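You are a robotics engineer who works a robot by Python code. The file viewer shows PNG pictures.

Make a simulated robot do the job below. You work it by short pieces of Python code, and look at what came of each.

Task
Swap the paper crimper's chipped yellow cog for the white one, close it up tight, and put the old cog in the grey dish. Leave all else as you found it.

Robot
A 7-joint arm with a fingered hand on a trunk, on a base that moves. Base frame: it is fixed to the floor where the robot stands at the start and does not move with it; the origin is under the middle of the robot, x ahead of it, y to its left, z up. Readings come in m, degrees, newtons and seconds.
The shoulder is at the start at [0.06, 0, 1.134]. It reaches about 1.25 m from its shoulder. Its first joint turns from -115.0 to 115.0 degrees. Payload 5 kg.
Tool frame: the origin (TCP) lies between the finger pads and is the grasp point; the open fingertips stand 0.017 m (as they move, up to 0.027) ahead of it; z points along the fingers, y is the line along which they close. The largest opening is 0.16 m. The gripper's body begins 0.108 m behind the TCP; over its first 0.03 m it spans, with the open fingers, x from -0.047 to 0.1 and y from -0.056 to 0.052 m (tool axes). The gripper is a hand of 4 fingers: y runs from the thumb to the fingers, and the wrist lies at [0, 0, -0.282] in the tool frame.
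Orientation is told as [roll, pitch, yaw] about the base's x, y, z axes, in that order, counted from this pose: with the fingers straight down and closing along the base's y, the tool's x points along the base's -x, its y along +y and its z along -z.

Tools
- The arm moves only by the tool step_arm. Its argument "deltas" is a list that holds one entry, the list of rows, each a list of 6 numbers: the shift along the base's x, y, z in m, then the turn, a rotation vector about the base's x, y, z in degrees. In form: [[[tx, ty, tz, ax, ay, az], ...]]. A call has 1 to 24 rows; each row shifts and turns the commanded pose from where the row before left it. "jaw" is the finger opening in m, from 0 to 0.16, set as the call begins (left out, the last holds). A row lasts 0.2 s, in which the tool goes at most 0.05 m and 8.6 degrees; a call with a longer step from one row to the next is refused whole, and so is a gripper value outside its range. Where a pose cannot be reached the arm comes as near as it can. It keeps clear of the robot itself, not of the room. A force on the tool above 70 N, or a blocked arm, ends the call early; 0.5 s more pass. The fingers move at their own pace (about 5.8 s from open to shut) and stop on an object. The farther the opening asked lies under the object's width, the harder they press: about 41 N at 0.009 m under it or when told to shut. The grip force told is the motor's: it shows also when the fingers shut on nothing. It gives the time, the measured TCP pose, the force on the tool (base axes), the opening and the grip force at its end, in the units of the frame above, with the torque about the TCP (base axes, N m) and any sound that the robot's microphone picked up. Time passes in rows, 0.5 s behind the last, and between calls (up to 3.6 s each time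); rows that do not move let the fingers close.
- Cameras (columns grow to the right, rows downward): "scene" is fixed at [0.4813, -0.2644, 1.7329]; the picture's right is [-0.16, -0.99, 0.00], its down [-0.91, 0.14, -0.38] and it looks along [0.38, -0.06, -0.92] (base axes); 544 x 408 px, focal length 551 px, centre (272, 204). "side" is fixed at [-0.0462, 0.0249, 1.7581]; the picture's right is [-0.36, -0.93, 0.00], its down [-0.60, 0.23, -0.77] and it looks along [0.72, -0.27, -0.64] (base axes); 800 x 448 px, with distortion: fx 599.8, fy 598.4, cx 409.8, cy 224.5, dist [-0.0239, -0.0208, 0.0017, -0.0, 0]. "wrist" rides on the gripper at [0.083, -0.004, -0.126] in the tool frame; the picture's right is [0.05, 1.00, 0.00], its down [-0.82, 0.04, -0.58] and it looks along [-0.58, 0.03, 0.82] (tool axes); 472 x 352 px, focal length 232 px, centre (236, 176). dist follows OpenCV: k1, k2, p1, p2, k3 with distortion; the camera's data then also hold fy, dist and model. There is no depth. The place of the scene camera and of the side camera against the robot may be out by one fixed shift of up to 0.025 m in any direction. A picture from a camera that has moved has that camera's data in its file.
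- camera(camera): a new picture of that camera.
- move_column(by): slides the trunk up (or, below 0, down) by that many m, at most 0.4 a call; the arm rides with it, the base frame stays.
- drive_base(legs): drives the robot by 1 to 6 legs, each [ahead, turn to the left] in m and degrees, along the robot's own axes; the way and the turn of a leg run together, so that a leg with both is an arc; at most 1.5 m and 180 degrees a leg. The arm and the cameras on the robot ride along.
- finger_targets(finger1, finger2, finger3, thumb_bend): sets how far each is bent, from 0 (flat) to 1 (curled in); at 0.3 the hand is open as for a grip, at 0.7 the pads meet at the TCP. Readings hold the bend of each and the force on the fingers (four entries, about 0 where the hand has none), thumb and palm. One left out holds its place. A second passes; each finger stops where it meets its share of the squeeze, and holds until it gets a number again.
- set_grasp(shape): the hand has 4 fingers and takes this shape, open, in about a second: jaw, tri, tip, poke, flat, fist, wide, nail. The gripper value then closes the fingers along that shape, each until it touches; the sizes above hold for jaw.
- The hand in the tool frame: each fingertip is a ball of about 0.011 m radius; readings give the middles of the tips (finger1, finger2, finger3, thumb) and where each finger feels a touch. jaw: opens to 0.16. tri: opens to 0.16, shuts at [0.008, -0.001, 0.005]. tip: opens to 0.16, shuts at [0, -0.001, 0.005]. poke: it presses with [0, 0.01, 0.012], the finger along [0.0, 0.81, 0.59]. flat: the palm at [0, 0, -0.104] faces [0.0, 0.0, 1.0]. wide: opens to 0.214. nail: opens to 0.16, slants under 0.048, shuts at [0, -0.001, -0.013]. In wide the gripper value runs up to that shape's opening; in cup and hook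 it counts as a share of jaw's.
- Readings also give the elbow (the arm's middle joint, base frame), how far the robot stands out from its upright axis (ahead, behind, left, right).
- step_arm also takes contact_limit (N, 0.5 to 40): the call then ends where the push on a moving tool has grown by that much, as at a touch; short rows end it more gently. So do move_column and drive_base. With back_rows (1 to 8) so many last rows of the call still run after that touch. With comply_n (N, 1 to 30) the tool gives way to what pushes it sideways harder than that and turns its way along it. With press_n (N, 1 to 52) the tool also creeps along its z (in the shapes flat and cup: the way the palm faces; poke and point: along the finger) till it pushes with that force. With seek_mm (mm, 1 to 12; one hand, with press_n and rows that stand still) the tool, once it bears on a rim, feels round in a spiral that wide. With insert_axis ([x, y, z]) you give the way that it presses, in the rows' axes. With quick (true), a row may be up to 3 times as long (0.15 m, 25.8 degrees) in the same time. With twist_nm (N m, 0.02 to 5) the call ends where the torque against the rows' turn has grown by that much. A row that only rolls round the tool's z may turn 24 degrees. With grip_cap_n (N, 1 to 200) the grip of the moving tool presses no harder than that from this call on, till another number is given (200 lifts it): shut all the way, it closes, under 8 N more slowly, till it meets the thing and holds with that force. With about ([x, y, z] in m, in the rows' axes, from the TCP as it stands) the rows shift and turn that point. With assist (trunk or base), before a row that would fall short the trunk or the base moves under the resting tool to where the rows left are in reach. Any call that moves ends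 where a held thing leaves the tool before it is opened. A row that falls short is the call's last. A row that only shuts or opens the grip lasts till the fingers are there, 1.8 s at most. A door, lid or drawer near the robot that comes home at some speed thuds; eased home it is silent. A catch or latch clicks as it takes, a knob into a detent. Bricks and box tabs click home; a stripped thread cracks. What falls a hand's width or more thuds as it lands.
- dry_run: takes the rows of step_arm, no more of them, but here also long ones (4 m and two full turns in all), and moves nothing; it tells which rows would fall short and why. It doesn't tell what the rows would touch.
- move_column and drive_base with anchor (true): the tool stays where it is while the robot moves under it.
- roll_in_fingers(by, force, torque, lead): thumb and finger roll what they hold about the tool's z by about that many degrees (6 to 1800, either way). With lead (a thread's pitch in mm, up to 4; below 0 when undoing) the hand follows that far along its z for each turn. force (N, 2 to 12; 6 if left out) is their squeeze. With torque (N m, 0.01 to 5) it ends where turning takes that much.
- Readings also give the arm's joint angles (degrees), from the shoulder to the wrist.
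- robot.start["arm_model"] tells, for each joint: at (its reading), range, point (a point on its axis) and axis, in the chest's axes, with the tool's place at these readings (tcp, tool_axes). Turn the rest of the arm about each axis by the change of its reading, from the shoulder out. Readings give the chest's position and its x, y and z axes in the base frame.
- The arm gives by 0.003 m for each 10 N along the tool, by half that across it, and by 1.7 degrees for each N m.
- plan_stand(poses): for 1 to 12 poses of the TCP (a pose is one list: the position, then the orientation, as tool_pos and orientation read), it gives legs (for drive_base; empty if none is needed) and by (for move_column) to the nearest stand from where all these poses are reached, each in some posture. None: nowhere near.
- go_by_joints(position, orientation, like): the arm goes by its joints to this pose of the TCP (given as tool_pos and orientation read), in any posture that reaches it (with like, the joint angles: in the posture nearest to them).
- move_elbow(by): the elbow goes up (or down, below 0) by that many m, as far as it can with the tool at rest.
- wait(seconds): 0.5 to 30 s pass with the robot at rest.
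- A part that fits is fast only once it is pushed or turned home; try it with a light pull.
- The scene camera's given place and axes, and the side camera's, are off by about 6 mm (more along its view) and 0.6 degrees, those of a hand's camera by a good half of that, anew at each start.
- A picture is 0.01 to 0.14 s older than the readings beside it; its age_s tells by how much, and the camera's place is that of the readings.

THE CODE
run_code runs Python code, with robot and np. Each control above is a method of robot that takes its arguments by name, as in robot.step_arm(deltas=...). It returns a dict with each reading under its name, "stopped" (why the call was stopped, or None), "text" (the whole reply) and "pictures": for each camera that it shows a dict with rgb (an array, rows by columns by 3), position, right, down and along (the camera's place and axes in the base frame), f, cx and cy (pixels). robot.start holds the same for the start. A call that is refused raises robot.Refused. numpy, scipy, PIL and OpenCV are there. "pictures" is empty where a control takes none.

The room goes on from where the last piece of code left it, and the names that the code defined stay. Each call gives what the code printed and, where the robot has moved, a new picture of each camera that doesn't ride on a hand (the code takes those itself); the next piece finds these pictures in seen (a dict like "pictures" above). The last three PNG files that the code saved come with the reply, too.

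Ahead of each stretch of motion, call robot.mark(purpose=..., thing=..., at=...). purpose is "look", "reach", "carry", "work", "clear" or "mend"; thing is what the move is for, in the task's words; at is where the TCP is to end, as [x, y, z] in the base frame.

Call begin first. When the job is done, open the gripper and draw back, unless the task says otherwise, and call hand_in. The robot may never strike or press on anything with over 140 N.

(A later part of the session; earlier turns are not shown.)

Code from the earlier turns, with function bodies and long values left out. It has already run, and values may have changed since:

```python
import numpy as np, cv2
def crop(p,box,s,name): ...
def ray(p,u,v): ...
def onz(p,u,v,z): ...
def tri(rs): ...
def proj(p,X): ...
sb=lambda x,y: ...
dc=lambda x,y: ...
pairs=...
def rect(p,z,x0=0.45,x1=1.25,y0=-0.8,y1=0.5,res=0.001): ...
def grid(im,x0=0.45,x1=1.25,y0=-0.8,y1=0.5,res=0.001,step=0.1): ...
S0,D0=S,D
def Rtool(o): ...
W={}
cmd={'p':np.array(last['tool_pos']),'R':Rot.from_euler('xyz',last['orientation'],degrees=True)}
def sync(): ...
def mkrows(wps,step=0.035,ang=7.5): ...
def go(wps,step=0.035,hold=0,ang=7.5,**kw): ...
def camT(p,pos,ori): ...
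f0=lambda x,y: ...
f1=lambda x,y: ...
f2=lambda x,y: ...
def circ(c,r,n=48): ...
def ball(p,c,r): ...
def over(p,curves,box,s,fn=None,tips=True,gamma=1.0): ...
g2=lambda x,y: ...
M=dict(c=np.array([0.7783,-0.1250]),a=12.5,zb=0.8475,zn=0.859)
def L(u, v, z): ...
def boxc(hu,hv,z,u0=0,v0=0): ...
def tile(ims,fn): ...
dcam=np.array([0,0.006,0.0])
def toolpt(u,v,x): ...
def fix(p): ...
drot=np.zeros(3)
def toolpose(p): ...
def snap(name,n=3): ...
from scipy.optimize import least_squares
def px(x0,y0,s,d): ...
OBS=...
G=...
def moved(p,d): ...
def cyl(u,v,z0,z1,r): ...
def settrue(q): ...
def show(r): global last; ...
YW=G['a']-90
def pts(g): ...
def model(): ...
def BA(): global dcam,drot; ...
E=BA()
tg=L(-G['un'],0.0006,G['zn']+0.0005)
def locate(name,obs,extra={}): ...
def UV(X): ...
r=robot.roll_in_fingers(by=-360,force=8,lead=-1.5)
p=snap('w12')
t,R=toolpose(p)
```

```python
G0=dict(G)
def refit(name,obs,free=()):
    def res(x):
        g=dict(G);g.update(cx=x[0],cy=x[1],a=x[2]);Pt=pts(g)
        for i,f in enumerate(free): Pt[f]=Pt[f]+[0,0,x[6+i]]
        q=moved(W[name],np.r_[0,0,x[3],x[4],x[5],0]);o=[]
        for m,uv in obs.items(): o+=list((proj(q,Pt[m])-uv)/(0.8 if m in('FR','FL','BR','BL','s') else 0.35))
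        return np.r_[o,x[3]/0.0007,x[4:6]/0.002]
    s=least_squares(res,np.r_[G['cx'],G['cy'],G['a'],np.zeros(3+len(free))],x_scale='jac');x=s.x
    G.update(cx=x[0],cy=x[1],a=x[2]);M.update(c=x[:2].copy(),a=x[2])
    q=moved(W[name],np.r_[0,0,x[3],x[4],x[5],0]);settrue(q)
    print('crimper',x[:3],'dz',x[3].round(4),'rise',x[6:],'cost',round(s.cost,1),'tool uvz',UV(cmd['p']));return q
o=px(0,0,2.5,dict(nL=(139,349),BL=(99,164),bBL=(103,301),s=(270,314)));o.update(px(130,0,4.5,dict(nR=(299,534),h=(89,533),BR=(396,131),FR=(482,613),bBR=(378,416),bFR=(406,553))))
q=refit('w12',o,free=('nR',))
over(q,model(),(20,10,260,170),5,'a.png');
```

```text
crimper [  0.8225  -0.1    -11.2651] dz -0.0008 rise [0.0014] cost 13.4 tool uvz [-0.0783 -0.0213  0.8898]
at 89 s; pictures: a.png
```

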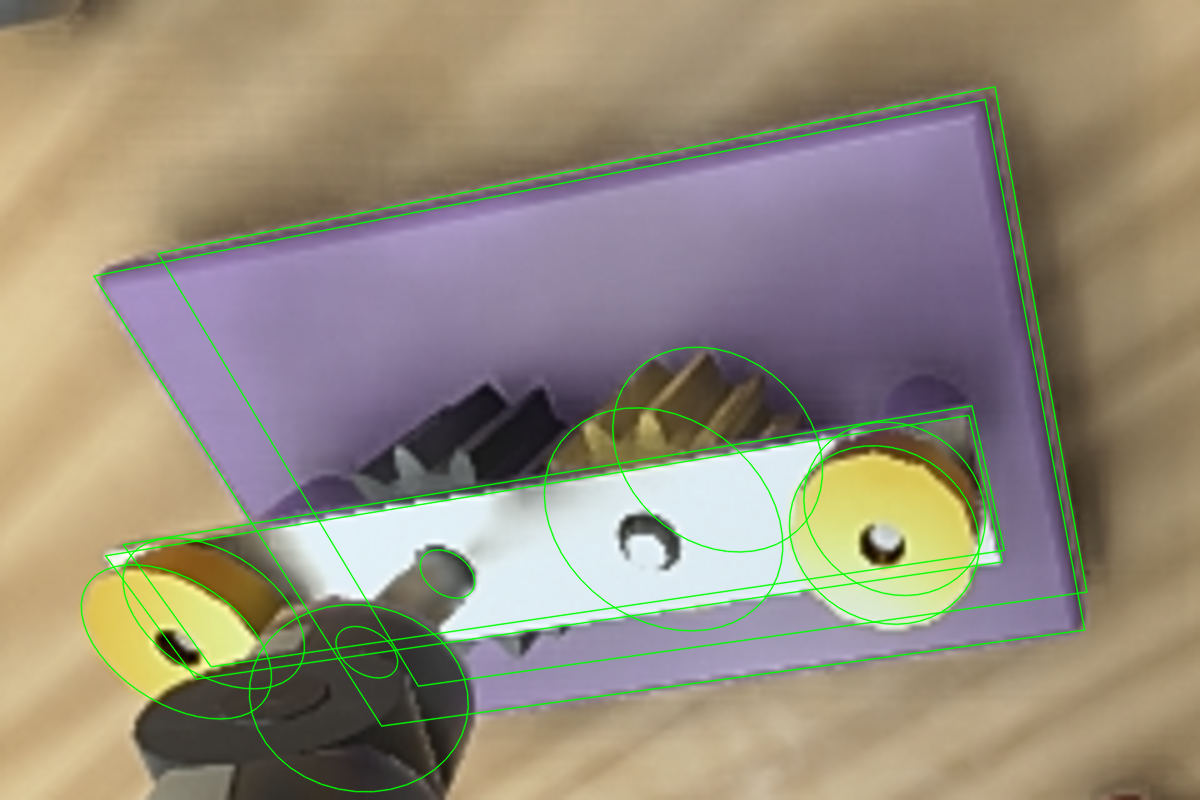

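```python
robot.mark(purpose="mend",thing="paper crimper",at=list(L(0,0,0.858)))
y0=G['a']-90
r=go([(cmd['p']+[0,0,0.02],None,0.01),([0.81,-0.125,0.92],185),(L(0,0,0.91),225),(L(0,0,0.90),y0)],jaw=0.04,ang=8)
p=snap('w13'); over(p,model(),(110,0,350,220),4.5,'a.png');over(p,[],(150,0,310,220),5,'b.png',tips=False);
```

```text
time_s: 93.0 | tool_pos: [0.8222, -0.1002, 0.8998] | orientation: [0.7, -0.3, -101.7] | contact_force: [-0.2, 0.6, -0.5] | ft_torque: [-0.02, -0.01, -0.01] | gripper_width: 0.0404 | grip_force: 0.1 | finger forces: [0.0, 0.0, 0.1, 0.0, 0.1, 0.0] | fingertips: [[0.0304, 0.1248, -0.0146], [0.0002, 0.03, 0.0055], [-0.0299, 0.1248, -0.015], [0.0, -0.0323, 0.0043]] | joint angles: [24.8, 41.0, -8.7, 95.7, 8.0, 43.2, -5.2] | joints allow a turn about the tool's z of: [210.0, -220.0]
w13 tool by camera [ 0.8222 -0.0981  0.9007] [   0.61   -0.31 -101.69] cmd [ 0.8225 -0.1     0.9   ]
at 93 s; pictures: scene, side, a.png, b.png
```

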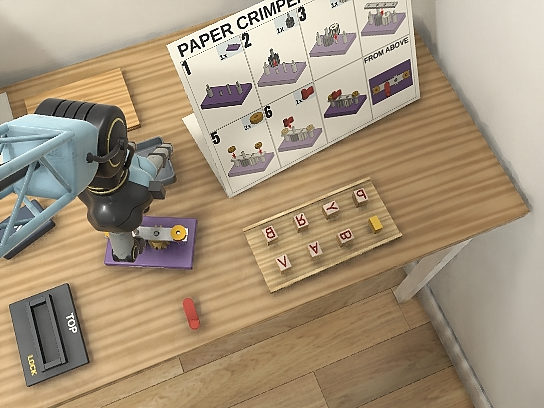

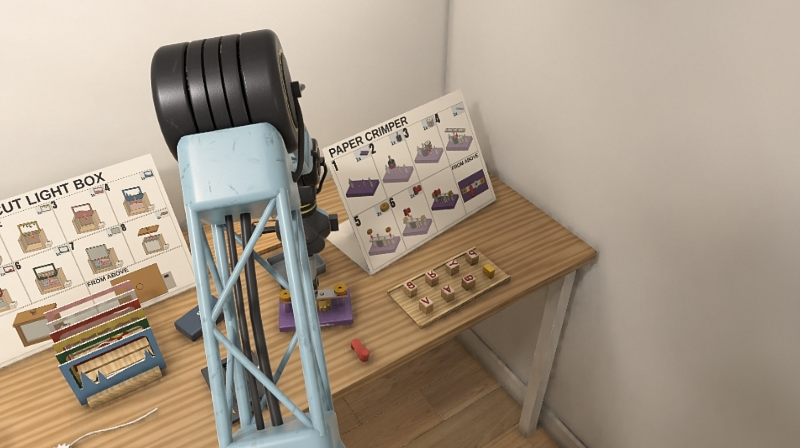

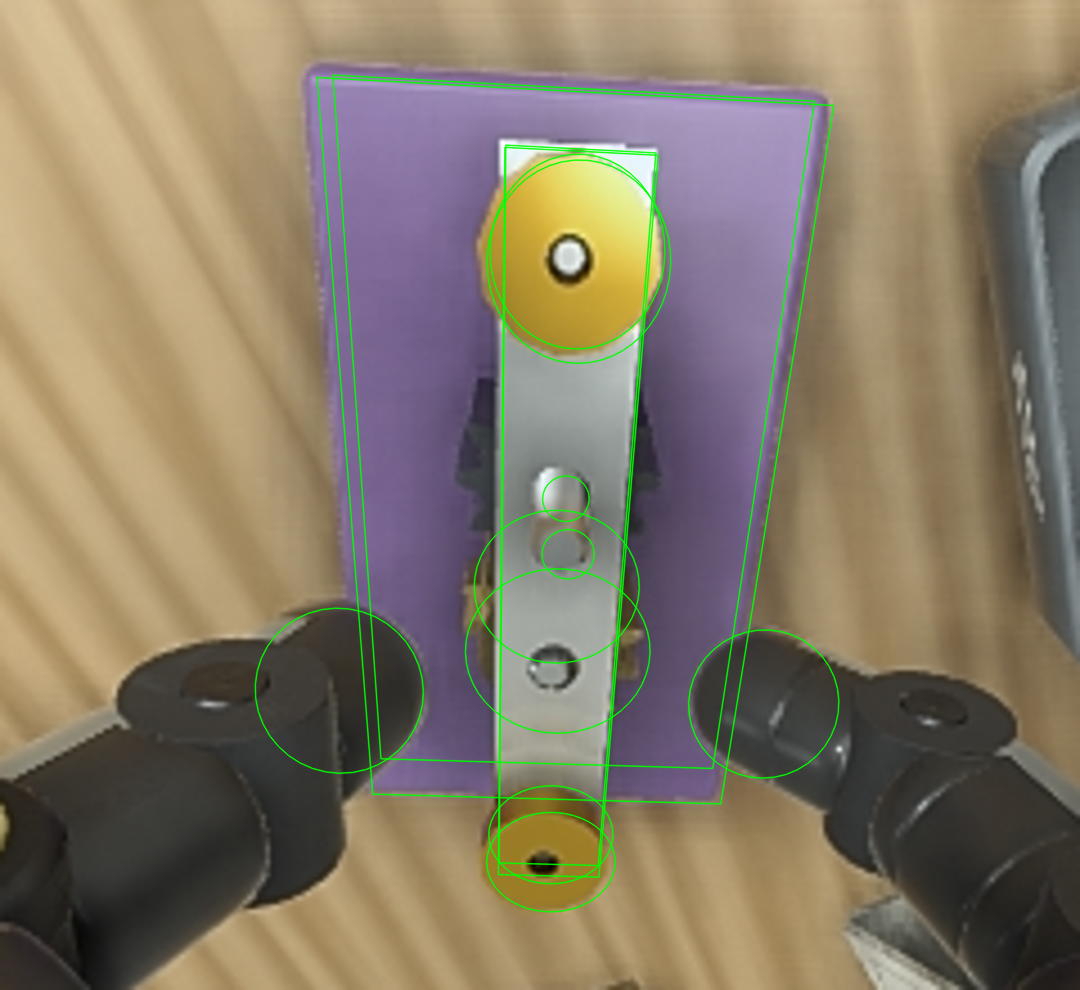

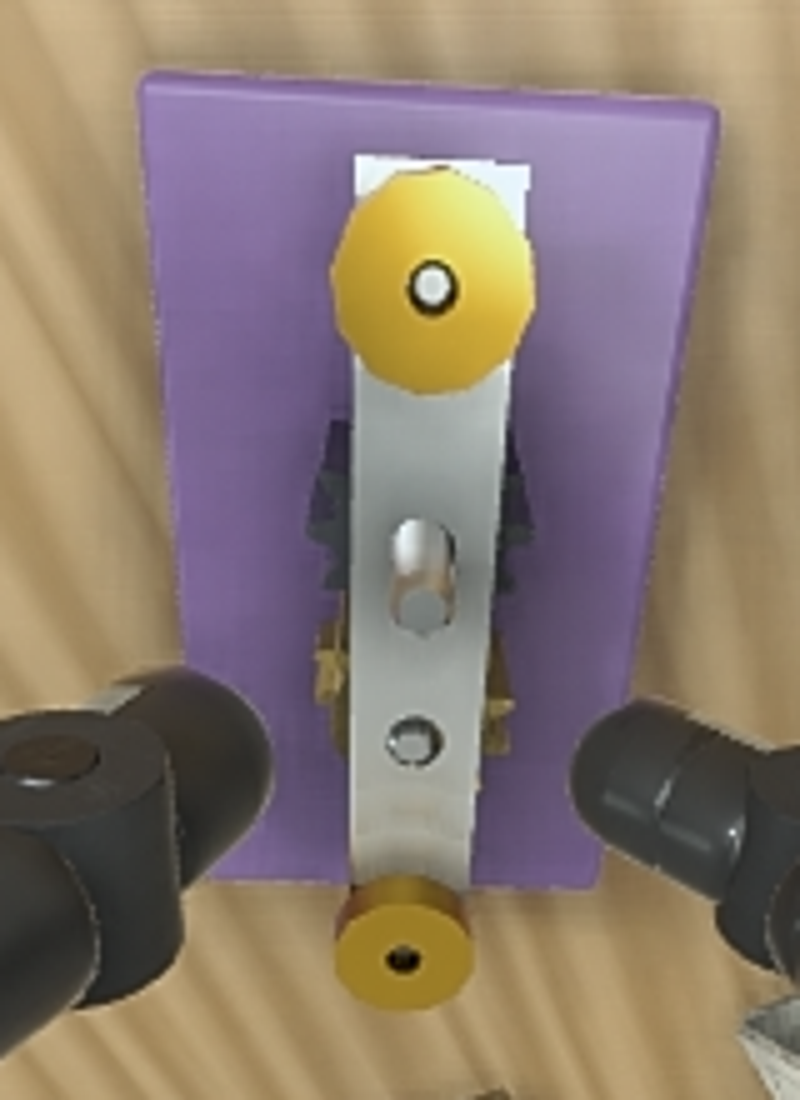

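```python
o=px(150,0,5,dict(nL=(433,287),nR=(403,959),h=(415,741),st=(424,607),bFL=(354,155),bBL=(530,164),FL=(137,76),BL=(722,106),BR=(597,890)))
q=refit('w13',o,free=('nR',))
r=go([(L(-0.001,0.0006,0.8575),G['a']-90)],step=0.008,contact_limit=4)
p=snap('w14'); over(p,model(),(110,0,350,270),3.5,'a.png');
```

```text
crimper [  0.8216  -0.0988 -11.4817] dz -0.0003 rise [0.0008] cost 11.2 tool uvz [0.0008 0.0004 0.9004]
time_s: 95.1 | tool_pos: [0.8223, -0.1008, 0.8564] | orientation: [0.1, 0.2, -101.8] | contact_force: [0.0, -1.3, -0.1] | ft_torque: [-0.01, -0.02, 0.03] | gripper_width: 0.0407 | grip_force: 0.0 | finger forces: [0.0, 0.1, 0.0, 0.0, 0.0, 0.0] | fingertips: [[0.0304, 0.1248, -0.0146], [0.0002, 0.03, 0.0055], [-0.0299, 0.1248, -0.015], [0.0, -0.0323, 0.0043]] | joint angles: [25.7, 44.5, -7.8, 95.4, 8.8, 40.6, -6.0] | joints allow a turn about the tool's z of: [220.0, -220.0]
w14 tool by camera [ 0.8228 -0.0988  0.8566] [  -0.05    0.12 -101.69] cmd [ 0.822  -0.0999  0.8575]
at 95 s; pictures: scene, side, a.png
```

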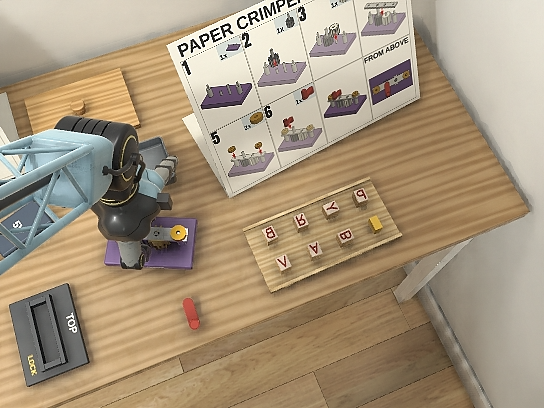

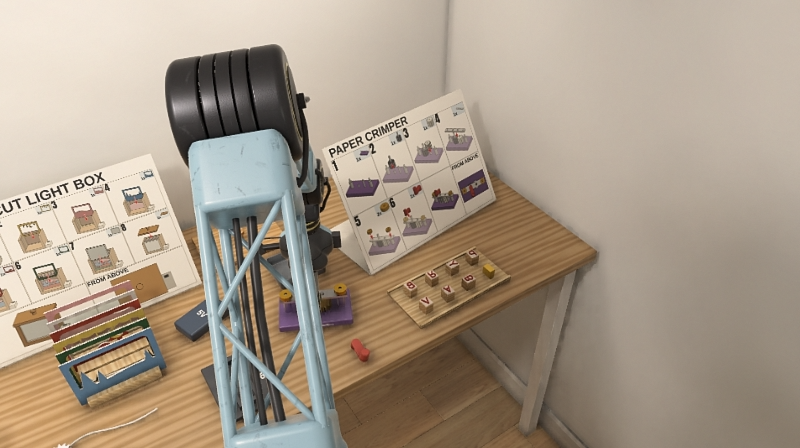

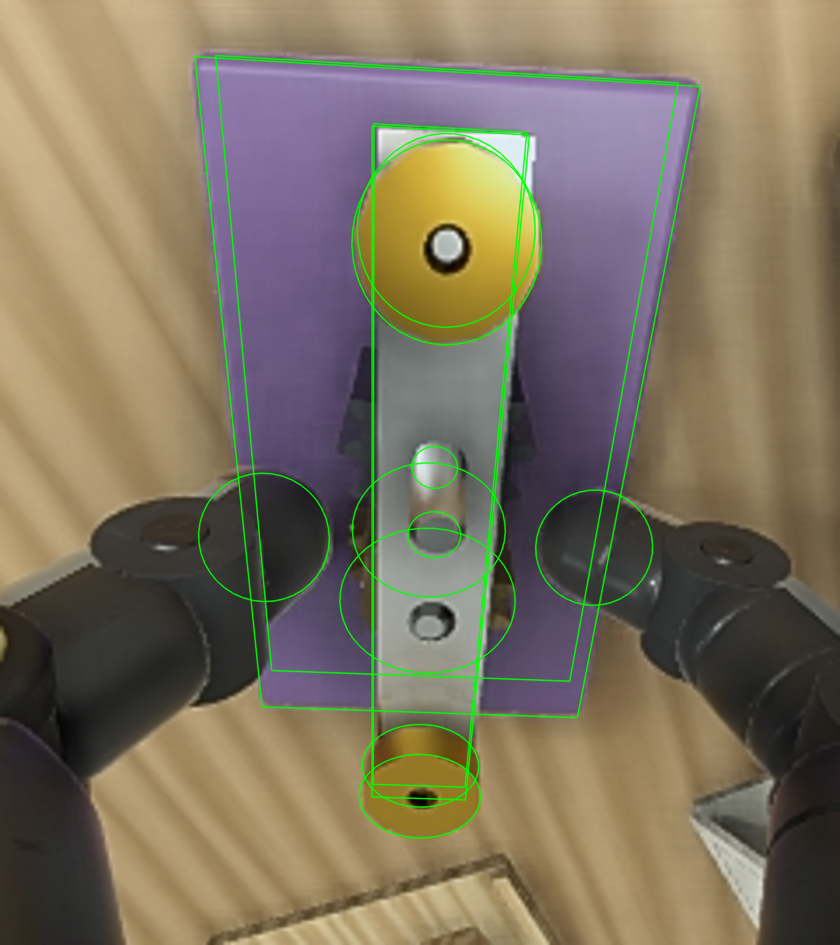

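```python
r=go([],jaw=0.0,grip_cap_n=16,hold=2)
r=go([(cmd['p']+[0,0,0.006],None)],step=0.003,hold=2)
p=snap('w15'); over(p,model(),(110,0,350,270),3.5,'a.png');
```

```text
time_s: 97.2 | tool_pos: [0.8231, -0.1009, 0.8566] | orientation: [0.0, 0.3, -101.6] | contact_force: [-2.0, 0.5, 0.1] | mean force: [-0.46, 0.29, 0.16] | ft_torque: [0.0, 0.03, 0.08] | gripper_width: 0.02 | grip_force: 16.0 | finger forces: [0.0, 12.9, 0.0, 0.0, 14.2, 0.0] | fingertips: [[0.0299, 0.1054, 0.0006], [0.0, 0.0182, 0.0049], [-0.0298, 0.1047, -0.0002], [-0.0005, -0.0211, 0.0046]] | touch: [-, [-0.0011, 0.0115, 0.006], -, [0.0012, -0.0125, 0.005]] | joint angles: [25.8, 44.5, -7.8, 95.5, 8.8, 40.6, -6.0] | joints allow a turn about the tool's z of: [220.0, -220.0]
time_s: 98.6 | tool_pos: [0.8249, -0.1011, 0.8677] | orientation: [0.3, 0.2, -101.8] | contact_force: [1.9, -0.6, 9.0] | mean force: [1.05, 0.22, 3.87] | ft_torque: [0.01, 0.01, -0.06] | gripper_width: 0.0135 | grip_force: 15.8 | finger forces: [0.0, 9.9, 0.0, 0.1, 14.8, 0.0] | fingertips: [[0.0299, 0.0966, 0.0041], [0.0005, 0.0119, 0.0037], [-0.0301, 0.0958, 0.0046], [0.0, -0.0135, 0.0014]] | touch: [-, [0.0022, 0.0086, 0.0153], -, [-0.0028, -0.0126, 0.0139]] | joint angles: [25.7, 43.8, -8.0, 95.3, 8.7, 41.3, -5.9] | joints allow a turn about the tool's z of: [220.0, -220.0]
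w15 tool by camera [ 0.8248 -0.0991  0.8682] [   0.18    0.09 -101.73] cmd [ 0.822  -0.0999  0.8635]
at 99 s; pictures: scene, side, a.png
```

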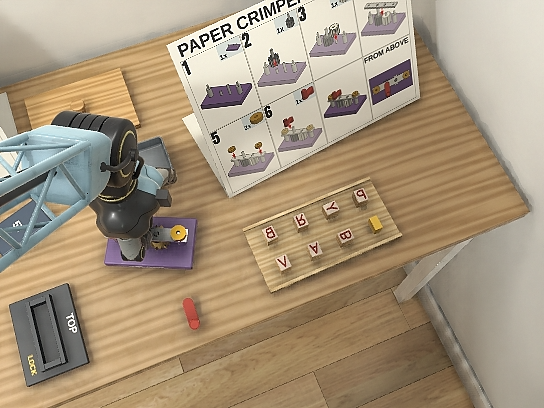

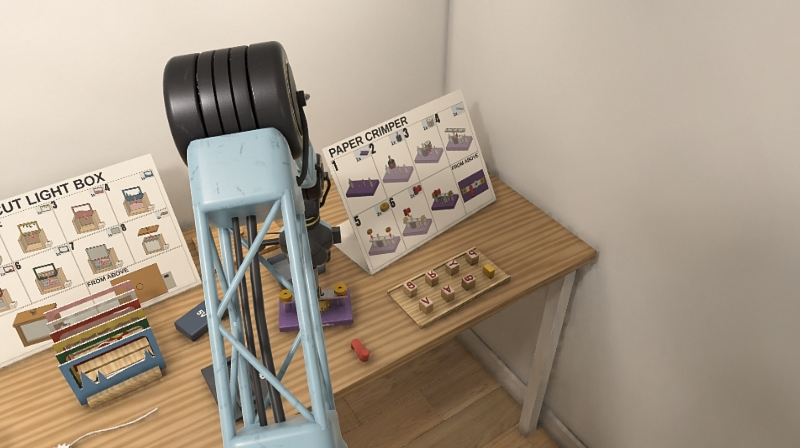

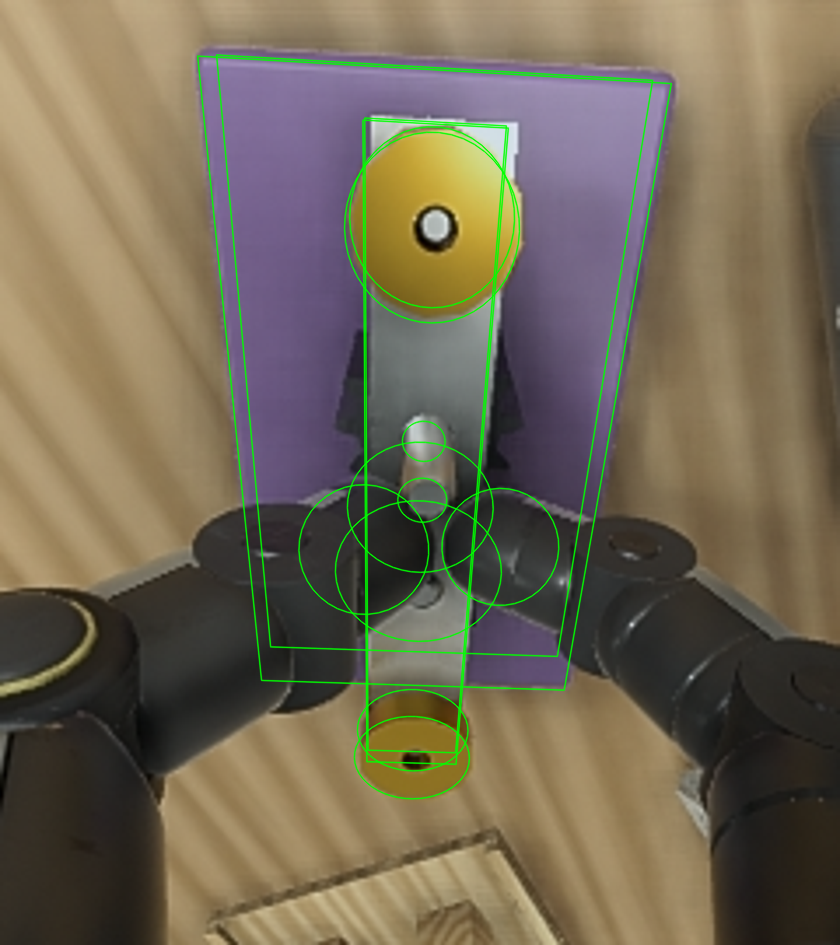

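```python
# calibrate the fixed cameras (rotation only) on the crimper's start pose
P0=pts(G0)
def calib(p,obs):
    def res(d): 
        q=moved(p,d); return np.r_[np.concatenate([(proj(q,P0[k])-uv)/0.5 for k,uv in obs.items()]),d[:3]/0.01,d[3:]/0.01]
    s=least_squares(res,np.zeros(6),x_scale='jac'); print(s.x,s.cost); return s.x
nm=dict(nutL='nL',nutR='nR',pin='h',knob='k',baseFL='FL',baseFR='FR',baseBL='BL')
dS=calib(S0,{v:pairs[k][0] for k,v in nm.items()}); dD=calib(D0,{v:pairs[k][1] for k,v in nm.items()})
Sc=lambda: moved(seen['scene'],dS); Dc=lambda: moved(seen['side'],dD)
for k,(a,b) in pairs.items():
    print(k,*tri([ray(Sc(),*a),ray(Dc(),*b)]))
tile([over(seen['scene'],[],(150,30,250,210),5),over(seen['side'],[],(310,130,390,290),5)],'a.png')
```

```text
[ 0.011  -0.0005 -0.0118  0.0037  0.0029  0.0076] 4.18050560197486
[ 0.0037 -0.0022  0.0023 -0.007   0.0017  0.0025] 5.159615863435141
nutL [ 0.7673 -0.0695  0.8657] [0.00020729355413579004, 0.00020729355413587986]
nutR [ 0.7934 -0.1771  0.8662] [9.90064473076596e-05, 9.900644730769188e-05]
pin [ 0.7842 -0.1397  0.8558] [0.00036126261209024405, 0.00036126261209034087]
knob [ 0.7435 -0.1149  0.9057] [0.0005067270459440848, 0.0005067270459440735]
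baseFL [ 0.721  -0.063   0.8183] [6.673379474855259e-05, 6.673379474866423e-05]
baseFR [ 0.7556 -0.206   0.8145] [4.579315667997902e-05, 4.579315668002833e-05]
baseBL [ 0.8068 -0.0411  0.8158] [7.724420910015441e-05, 7.724420910017487e-05]
dishBR [ 1.0193 -0.1315  0.8236] [0.0004475740574697899, 0.00044757405747000386]
dishBL [ 0.9926 -0.0296  0.8276] [8.525700291998229e-05, 8.525700292028078e-05]
dishFL [ 0.9155 -0.0458  0.8232] [0.0027867971086930087, 0.002786797108693139]
dishFR [ 0.9385 -0.1516  0.8246] [0.0005376235572737535, 0.0005376235572737518]
cardcorner [ 0.8881 -0.2382  0.8034] [0.0012190158666834936, 0.0012190158666835929]
tray [ 0.8246 -0.2603  0.8017] [0.0005286922167056969, 0.0005286922167056586]
at 99 s; pictures: a.png
```

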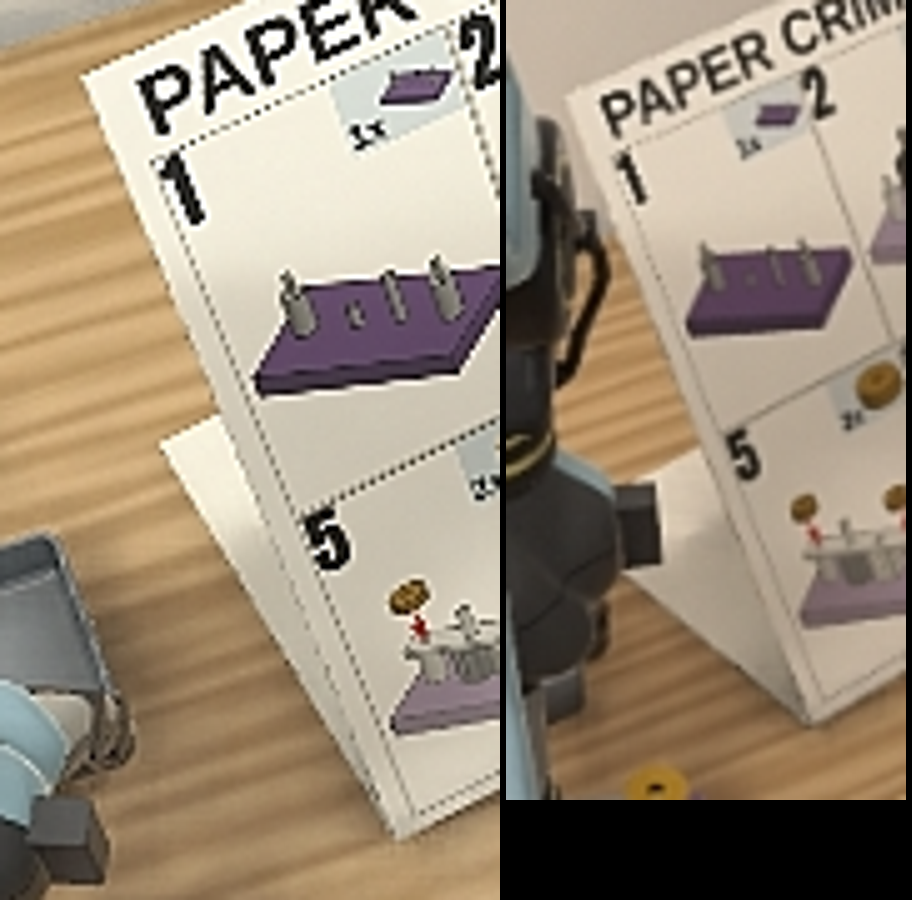

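```python
ct=tri([ray(Sc(),150+82/5,30+77/5),ray(Dc(),310+61/5,130+95/5)]); cb=tri([ray(Sc(),150+401/5,30+841/5),ray(Dc(),310+306/5,130+725/5)]); print(ct,cb)
robot.mark(purpose="mend",thing="paper crimper",at=list(L(0,0,0.822)))
show(robot.set_grasp(shape='jaw')); 
p=snap('t',1); settrue(p)
r=go([(L(0,0.0005,0.85),G['a']-90)],step=0.003,jaw=0.102,contact_limit=5)
p=snap('w16'); over(p,model(),(60,0,420,270),3,'a.png');
```

```text
(array([ 1.0247, -0.1879,  1.0687]), [0.00024328266006847134, 0.00024328266006870094]) (array([ 0.887 , -0.2438,  0.8026]), [0.0008372209612427603, 0.000837220961242829])
time_s: 99.5 | tool_pos: [0.823, -0.1016, 0.8632] | orientation: [0.1, 0.2, -101.7] | contact_force: [-0.8, 0.3, -0.3] | ft_torque: [-0.01, -0.04, -0.01] | gripper_width: 0.1591 | grip_force: 0.0 | finger forces: [0.0, 0.0, 0.0, 0.0, 0.0, 0.0] | fingertips: [[0.0293, 0.0915, 0.0059], [0.0, 0.0791, 0.0097], [-0.0293, 0.0911, 0.0053], [-0.0004, -0.0868, 0.0064]] | joint angles: [25.7, 44.0, -7.9, 95.4, 8.7, 41.1, -5.9]
t tool by camera [ 0.8228 -0.0988  0.8636] [   0.05    0.17 -101.82] cmd [ 0.822  -0.0999  0.8635]
time_s: 101.0 | tool_pos: [0.8234, -0.1011, 0.8482] | orientation: [0.0, 0.2, -101.1] | contact_force: [0.2, -0.7, 0.3] | ft_torque: [-0.02, 0.0, -0.01] | gripper_width: 0.1053 | grip_force: 3.4 | finger forces: [0.1, 0.1, 0.1, 0.0, 0.0, 0.0] | fingertips: [[0.0301, 0.0607, 0.006], [0.0001, 0.0605, 0.0049], [-0.0304, 0.0608, 0.0058], [-0.0009, -0.0682, 0.0045]] | joint angles: [25.9, 45.2, -7.6, 95.4, 8.8, 40.0, -6.4] | joints allow a turn about the tool's z of: [220.0, -220.0]
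w16 tool by camera [ 0.8233 -0.1003  0.8497] [   0.04    0.17 -101.16] cmd [ 0.8221 -0.0989  0.85  ]
at 101 s; pictures: scene, side, a.png
```

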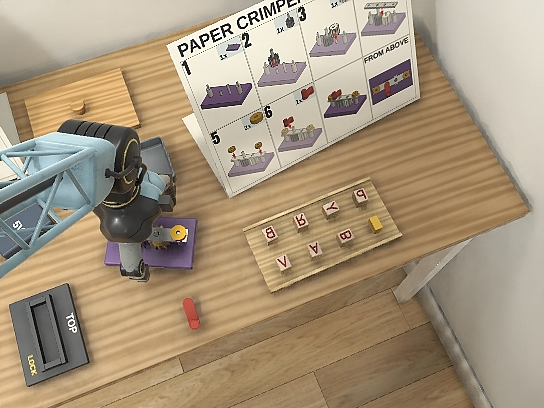

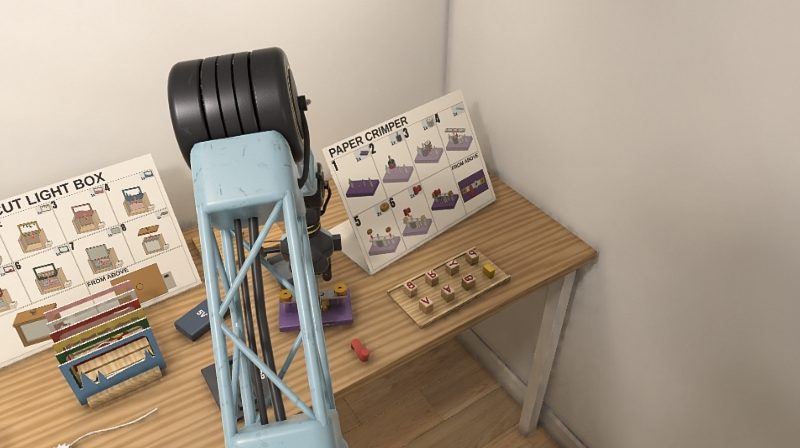

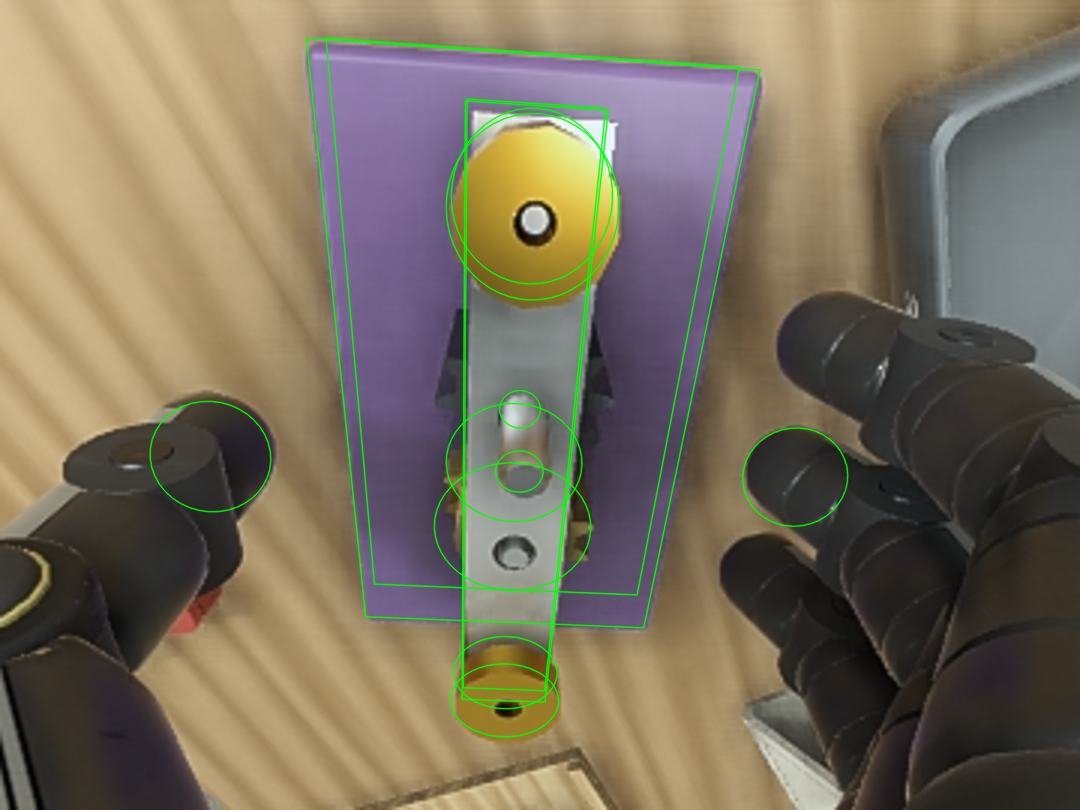

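```python
settrue(p)
r=go([(L(0,0.0008,0.8215),None)],step=0.005,contact_limit=4)
r=go([],jaw=0.07,grip_cap_n=25,hold=2)
p=snap('w17'); over(p,model(),(60,0,420,290),3,'a.png');
```

```text
time_s: 102.7 | tool_pos: [0.8224, -0.1, 0.821] | orientation: [0.0, 0.2, -101.1] | contact_force: [0.2, -0.4, 1.0] | ft_torque: [0.01, -0.03, -0.01] | gripper_width: 0.1026 | grip_force: 0.1 | finger forces: [0.1, 0.1, 0.0, 0.0, 0.0, 0.0] | fingertips: [[0.0301, 0.0607, 0.006], [-0.0003, 0.0614, 0.006], [-0.0297, 0.0616, 0.0065], [-0.0005, -0.0648, 0.0048]] | joint angles: [26.2, 47.3, -7.2, 95.4, 9.0, 37.8, -6.6] | joints allow a turn about the tool's z of: [220.0, -220.0]
time_s: 104.0 | tool_pos: [0.8226, -0.0999, 0.8208] | orientation: [0.2, 0.2, -101.2] | contact_force: [1.7, -0.7, -0.6] | mean force: [1.25, -0.16, 0.06] | ft_torque: [-0.03, -0.06, -0.02] | gripper_width: 0.0838 | grip_force: 25.0 | finger forces: [8.5, 7.8, 7.8, 0.1, 22.0, 0.0] | fingertips: [[0.0293, 0.0517, 0.0057], [0.0007, 0.0524, 0.0055], [-0.03, 0.0513, 0.0056], [-0.0001, -0.0545, 0.0038]] | touch: [[0.0292, 0.0438, 0.0066], [0.0001, 0.0434, 0.0061], [-0.03, 0.0432, 0.0061], [-0.0002, -0.0464, 0.0041]] | joint angles: [26.2, 47.3, -7.2, 95.5, 9.1, 37.6, -6.6] | joints allow a turn about the tool's z of: [220.0, -220.0]
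w17 tool by camera [ 0.8235 -0.0992  0.8238] [   0.23    0.08 -101.23] cmd [ 0.8224 -0.099   0.8215]
at 104 s; pictures: scene, side, a.png
```

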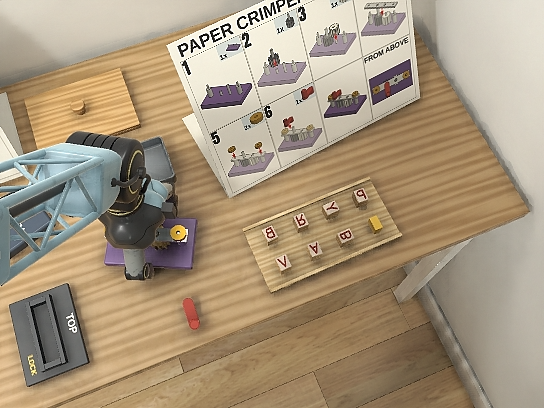

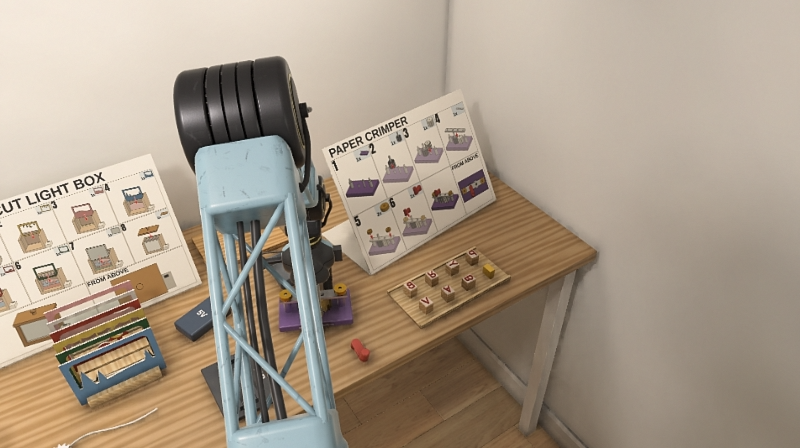

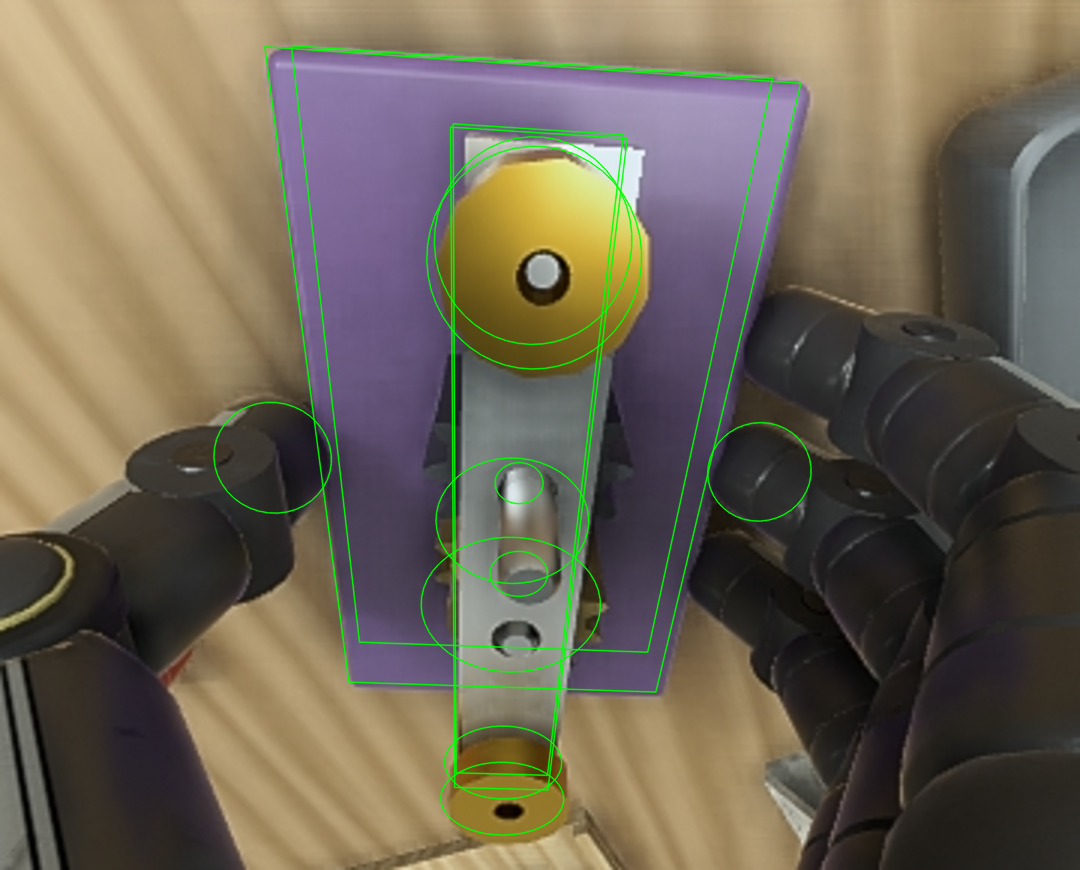

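```python
robot.mark(purpose="mend",thing="paper crimper",at=[0.774,-0.102,0.8215])
r=go([([0.7735,-0.102,0.8215],-75.5)],step=0.005,hold=1,contact_limit=35)
p=snap('w18'); M.update(c=np.array([0.774,-0.102]),a=13.6); over(p,model(),(60,0,420,290),3,'a.png');
```

```text
time_s: 106.5 | tool_pos: [0.7766, -0.1037, 0.8217] | orientation: [0.4, -0.2, -75.9] | contact_force: [10.9, 0.8, 1.9] | ft_torque: [0.05, -0.17, -0.24] | gripper_width: 0.0838 | grip_force: 25.1 | finger forces: [11.0, 10.7, 10.4, 0.0, 22.0, 0.0] | fingertips: [[0.0301, 0.0534, 0.0074], [-0.0003, 0.0534, 0.0072], [-0.0296, 0.0537, 0.0063], [0.0009, -0.0544, 0.004]] | touch: [[0.0306, 0.0458, 0.0074], [-0.0002, 0.0453, 0.0062], [-0.0302, 0.045, 0.0069], [0.0003, -0.0451, 0.0043]] | joint angles: [31.5, 43.6, -0.9, 103.3, 1.4, 32.6, -27.2] | joints allow a turn about the tool's z of: [250.0, -190.0]
w18 tool by camera [ 0.7766 -0.1023  0.8225] [  0.53  -0.13 -75.88] cmd [ 0.7735 -0.102   0.8215]
at 106 s; pictures: scene, side, a.png
```

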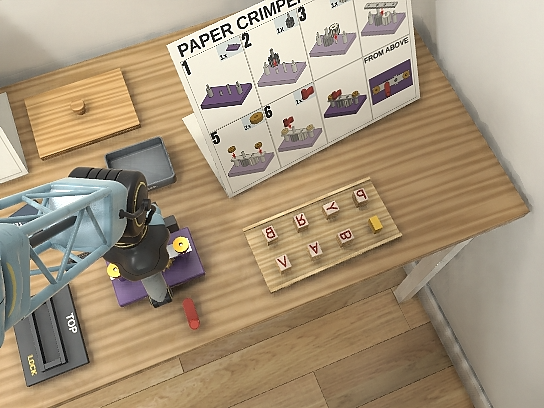

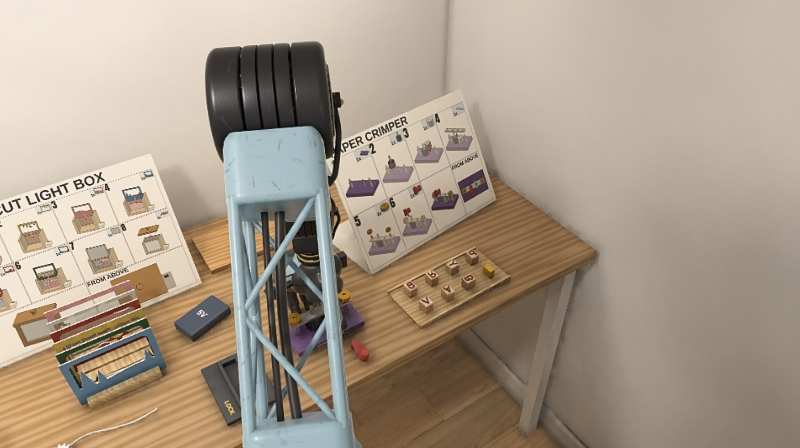

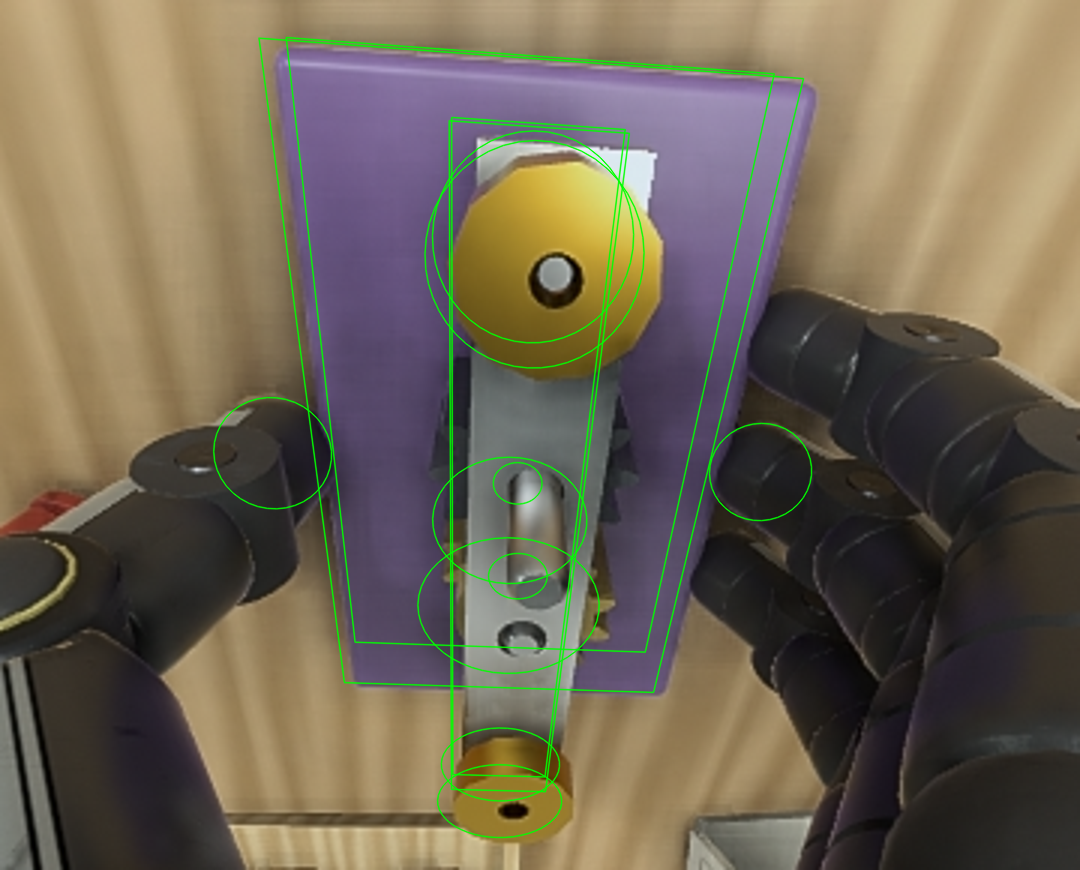

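```python
G.update(cx=0.777,cy=-0.103,a=13.6)
o=px(60,0,3,dict(nL=(556,280),nR=(513,810),h=(521,638),bFL=(476,137),bBL=(657,152),FL=(274,52),BL=(819,91),BR=(663,696),FR=(354,686)))
c0=dict(cmd); q=refit('w18',o,free=('nR',)); cmd.update(c0)
robot.mark(purpose="reach",thing="right thumb nut",at=list(L(-G['un'],0,0.868)))
r=go([],jaw=0.104,hold=1)
r=go([(cmd['p']+[0,0,0.035],None),(L(-G['un'],0,0.895),G['a']-90)],step=0.018)
show(robot.set_grasp(shape='tip'))
r=go([(L(-G['un'],0,0.888),G['a']-90-36)],ang=3,jaw=0.038,contact_limit=4)
p=snap('w19',1); over(p,model(),(100,0,360,230),4.5,'a.png');
```

```text
crimper [ 0.7773 -0.103  13.3492] dz -0.0004 rise [0.0004] cost 21.2 tool uvz [ 0.0007 -0.0005  0.8223]
time_s: 108.9 | tool_pos: [0.7785, -0.1029, 0.8208] | orientation: [0.3, -0.2, -75.9] | contact_force: [0.3, -0.6, -0.1] | mean force: [0.53, 0.14, 0.13] | ft_torque: [-0.02, -0.01, 0.01] | gripper_width: 0.1024 | grip_force: 0.1 | finger forces: [0.0, 0.0, 0.0, 0.0, 0.0, 0.0] | fingertips: [[0.03, 0.0622, 0.0054], [-0.0002, 0.0627, 0.0065], [-0.03, 0.0627, 0.006], [-0.0007, -0.0655, 0.0048]] | joint angles: [31.5, 43.8, -0.9, 103.1, 1.4, 32.7, -27.1] | joints allow a turn about the tool's z of: [250.0, -190.0]
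time_s: 110.6 | tool_pos: [0.7909, -0.1572, 0.8936] | orientation: [0.1, 0.2, -76.4] | contact_force: [0.2, 0.5, 0.0] | ft_torque: [0.0, 0.01, -0.04] | gripper_width: 0.1027 | grip_force: 0.0 | finger forces: [0.0, 0.1, 0.1, 0.1, 0.1, 0.0] | fingertips: [[0.03, 0.0622, 0.0054], [-0.0003, 0.0627, 0.0057], [-0.03, 0.0627, 0.006], [-0.0007, -0.0655, 0.0048]] | joint angles: [35.7, 39.7, -1.0, 98.4, 1.3, 41.9, -30.8] | joints allow a turn about the tool's z of: [250.0, -190.0]
time_s: 111.5 | tool_pos: [0.7913, -0.1576, 0.8937] | orientation: [0.1, 0.1, -76.4] | contact_force: [0.1, 0.1, 0.1] | ft_torque: [0.02, -0.02, 0.02] | gripper_width: 0.1596 | grip_force: 0.0 | finger forces: [0.0, 0.1, 0.0, 0.1, 0.1, 0.1] | fingertips: [[0.0302, 0.1242, -0.0135], [0.0002, 0.0914, 0.0063], [-0.0293, 0.1232, -0.0131], [-0.001, -0.0898, 0.0043]] | joint angles: [35.7, 39.7, -1.0, 98.4, 1.2, 41.8, -30.8]
time_s: 114.5 | tool_pos: [0.79, -0.159, 0.8876] | orientation: [-0.1, -0.1, -112.5] | contact_force: [0.5, 0.9, -0.5] | ft_torque: [0.03, 0.03, 0.0] | gripper_width: 0.0387 | grip_force: 0.0 | finger forces: [0.0, 0.1, 0.0, 0.0, 0.0, 0.0] | fingertips: [[0.0305, 0.1223, -0.0132], [0.0005, 0.0286, 0.0062], [-0.0302, 0.124, -0.0141], [-0.0007, -0.0344, 0.0042]] | joint angles: [29.0, 40.7, -10.2, 98.6, 9.9, 41.6, -1.3] | joints allow a turn about the tool's z of: [210.0, -220.0]
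w19 tool by camera [ 0.7906 -0.1578  0.889 ] [   0.05   -0.12 -112.42] cmd [ 0.7899 -0.1563  0.888 ]
at 114 s; pictures: scene, side, a.png
```

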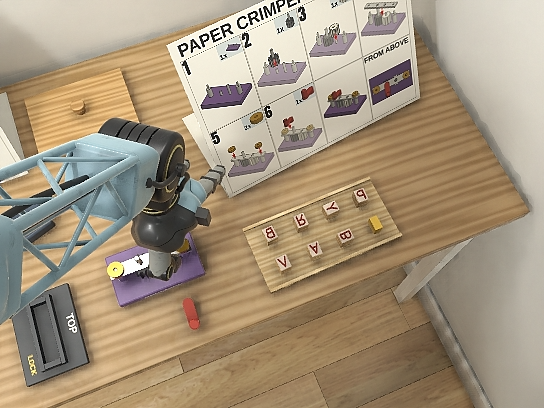

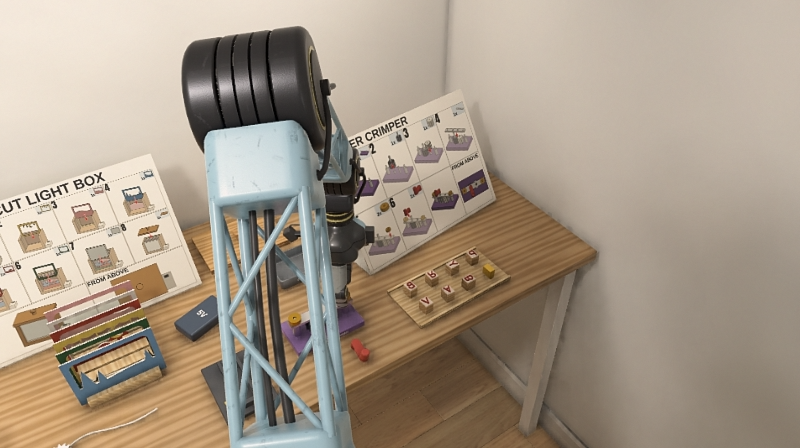

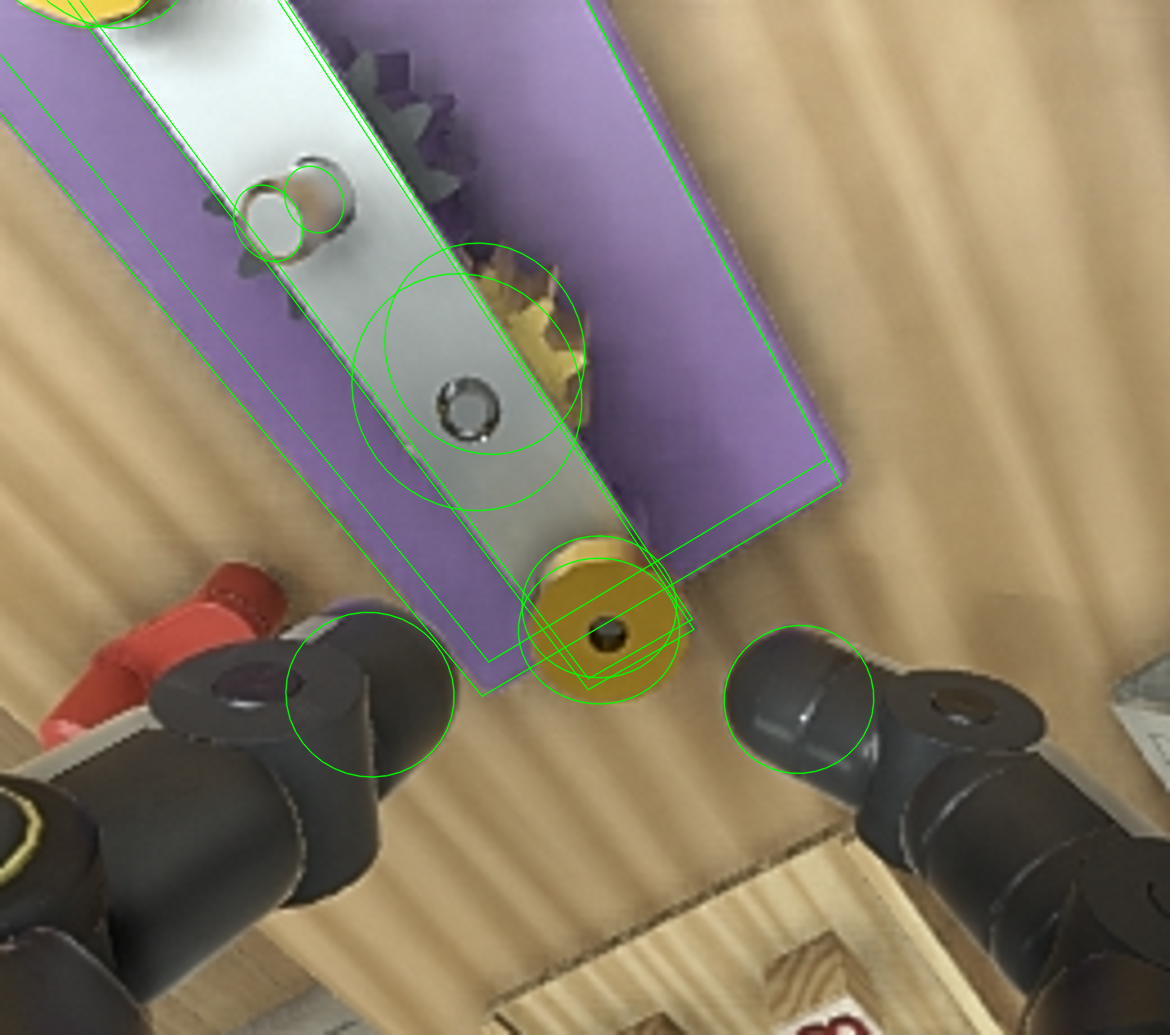

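```python
q=locate('w19',px(100,0,4.5,dict(nR=(607,634),h=(469,409),st=(273,224),s=(318,200))))
tg=L(-G['un'],0,G['zn']+0.002)+[0.0006,0,0]
r=go([(tg,None)],step=0.005,contact_limit=4)
p=snap('w20',1); over(p,model(),(100,0,360,230),4.5,'a.png');
```

```text
true tool [ 0.7897 -0.1576  0.8885] uvz [-0.056  -0.0006  0.8885] shift [-0.0008  0.0002 -0.0005] cost 2.8
time_s: 116.0 | tool_pos: [0.791, -0.1555, 0.8673] | orientation: [0.0, -0.1, -112.4] | contact_force: [-0.5, 0.5, -0.1] | ft_torque: [0.02, 0.0, 0.01] | gripper_width: 0.0376 | grip_force: 0.1 | finger forces: [0.1, 0.1, 0.0, 0.0, 0.1, 0.0] | fingertips: [[0.03, 0.1222, -0.0121], [-0.0001, 0.0287, 0.0077], [-0.0302, 0.1218, -0.0132], [0.0001, -0.0324, 0.0039]] | joint angles: [29.0, 42.3, -9.8, 98.7, 10.2, 39.9, -1.4] | joints allow a turn about the tool's z of: [210.0, -220.0]
w20 tool by camera [ 0.7909 -0.1547  0.8675] [   0.09   -0.09 -112.44] cmd [ 0.7905 -0.1563  0.8675]
at 116 s; pictures: scene, side, a.png
```

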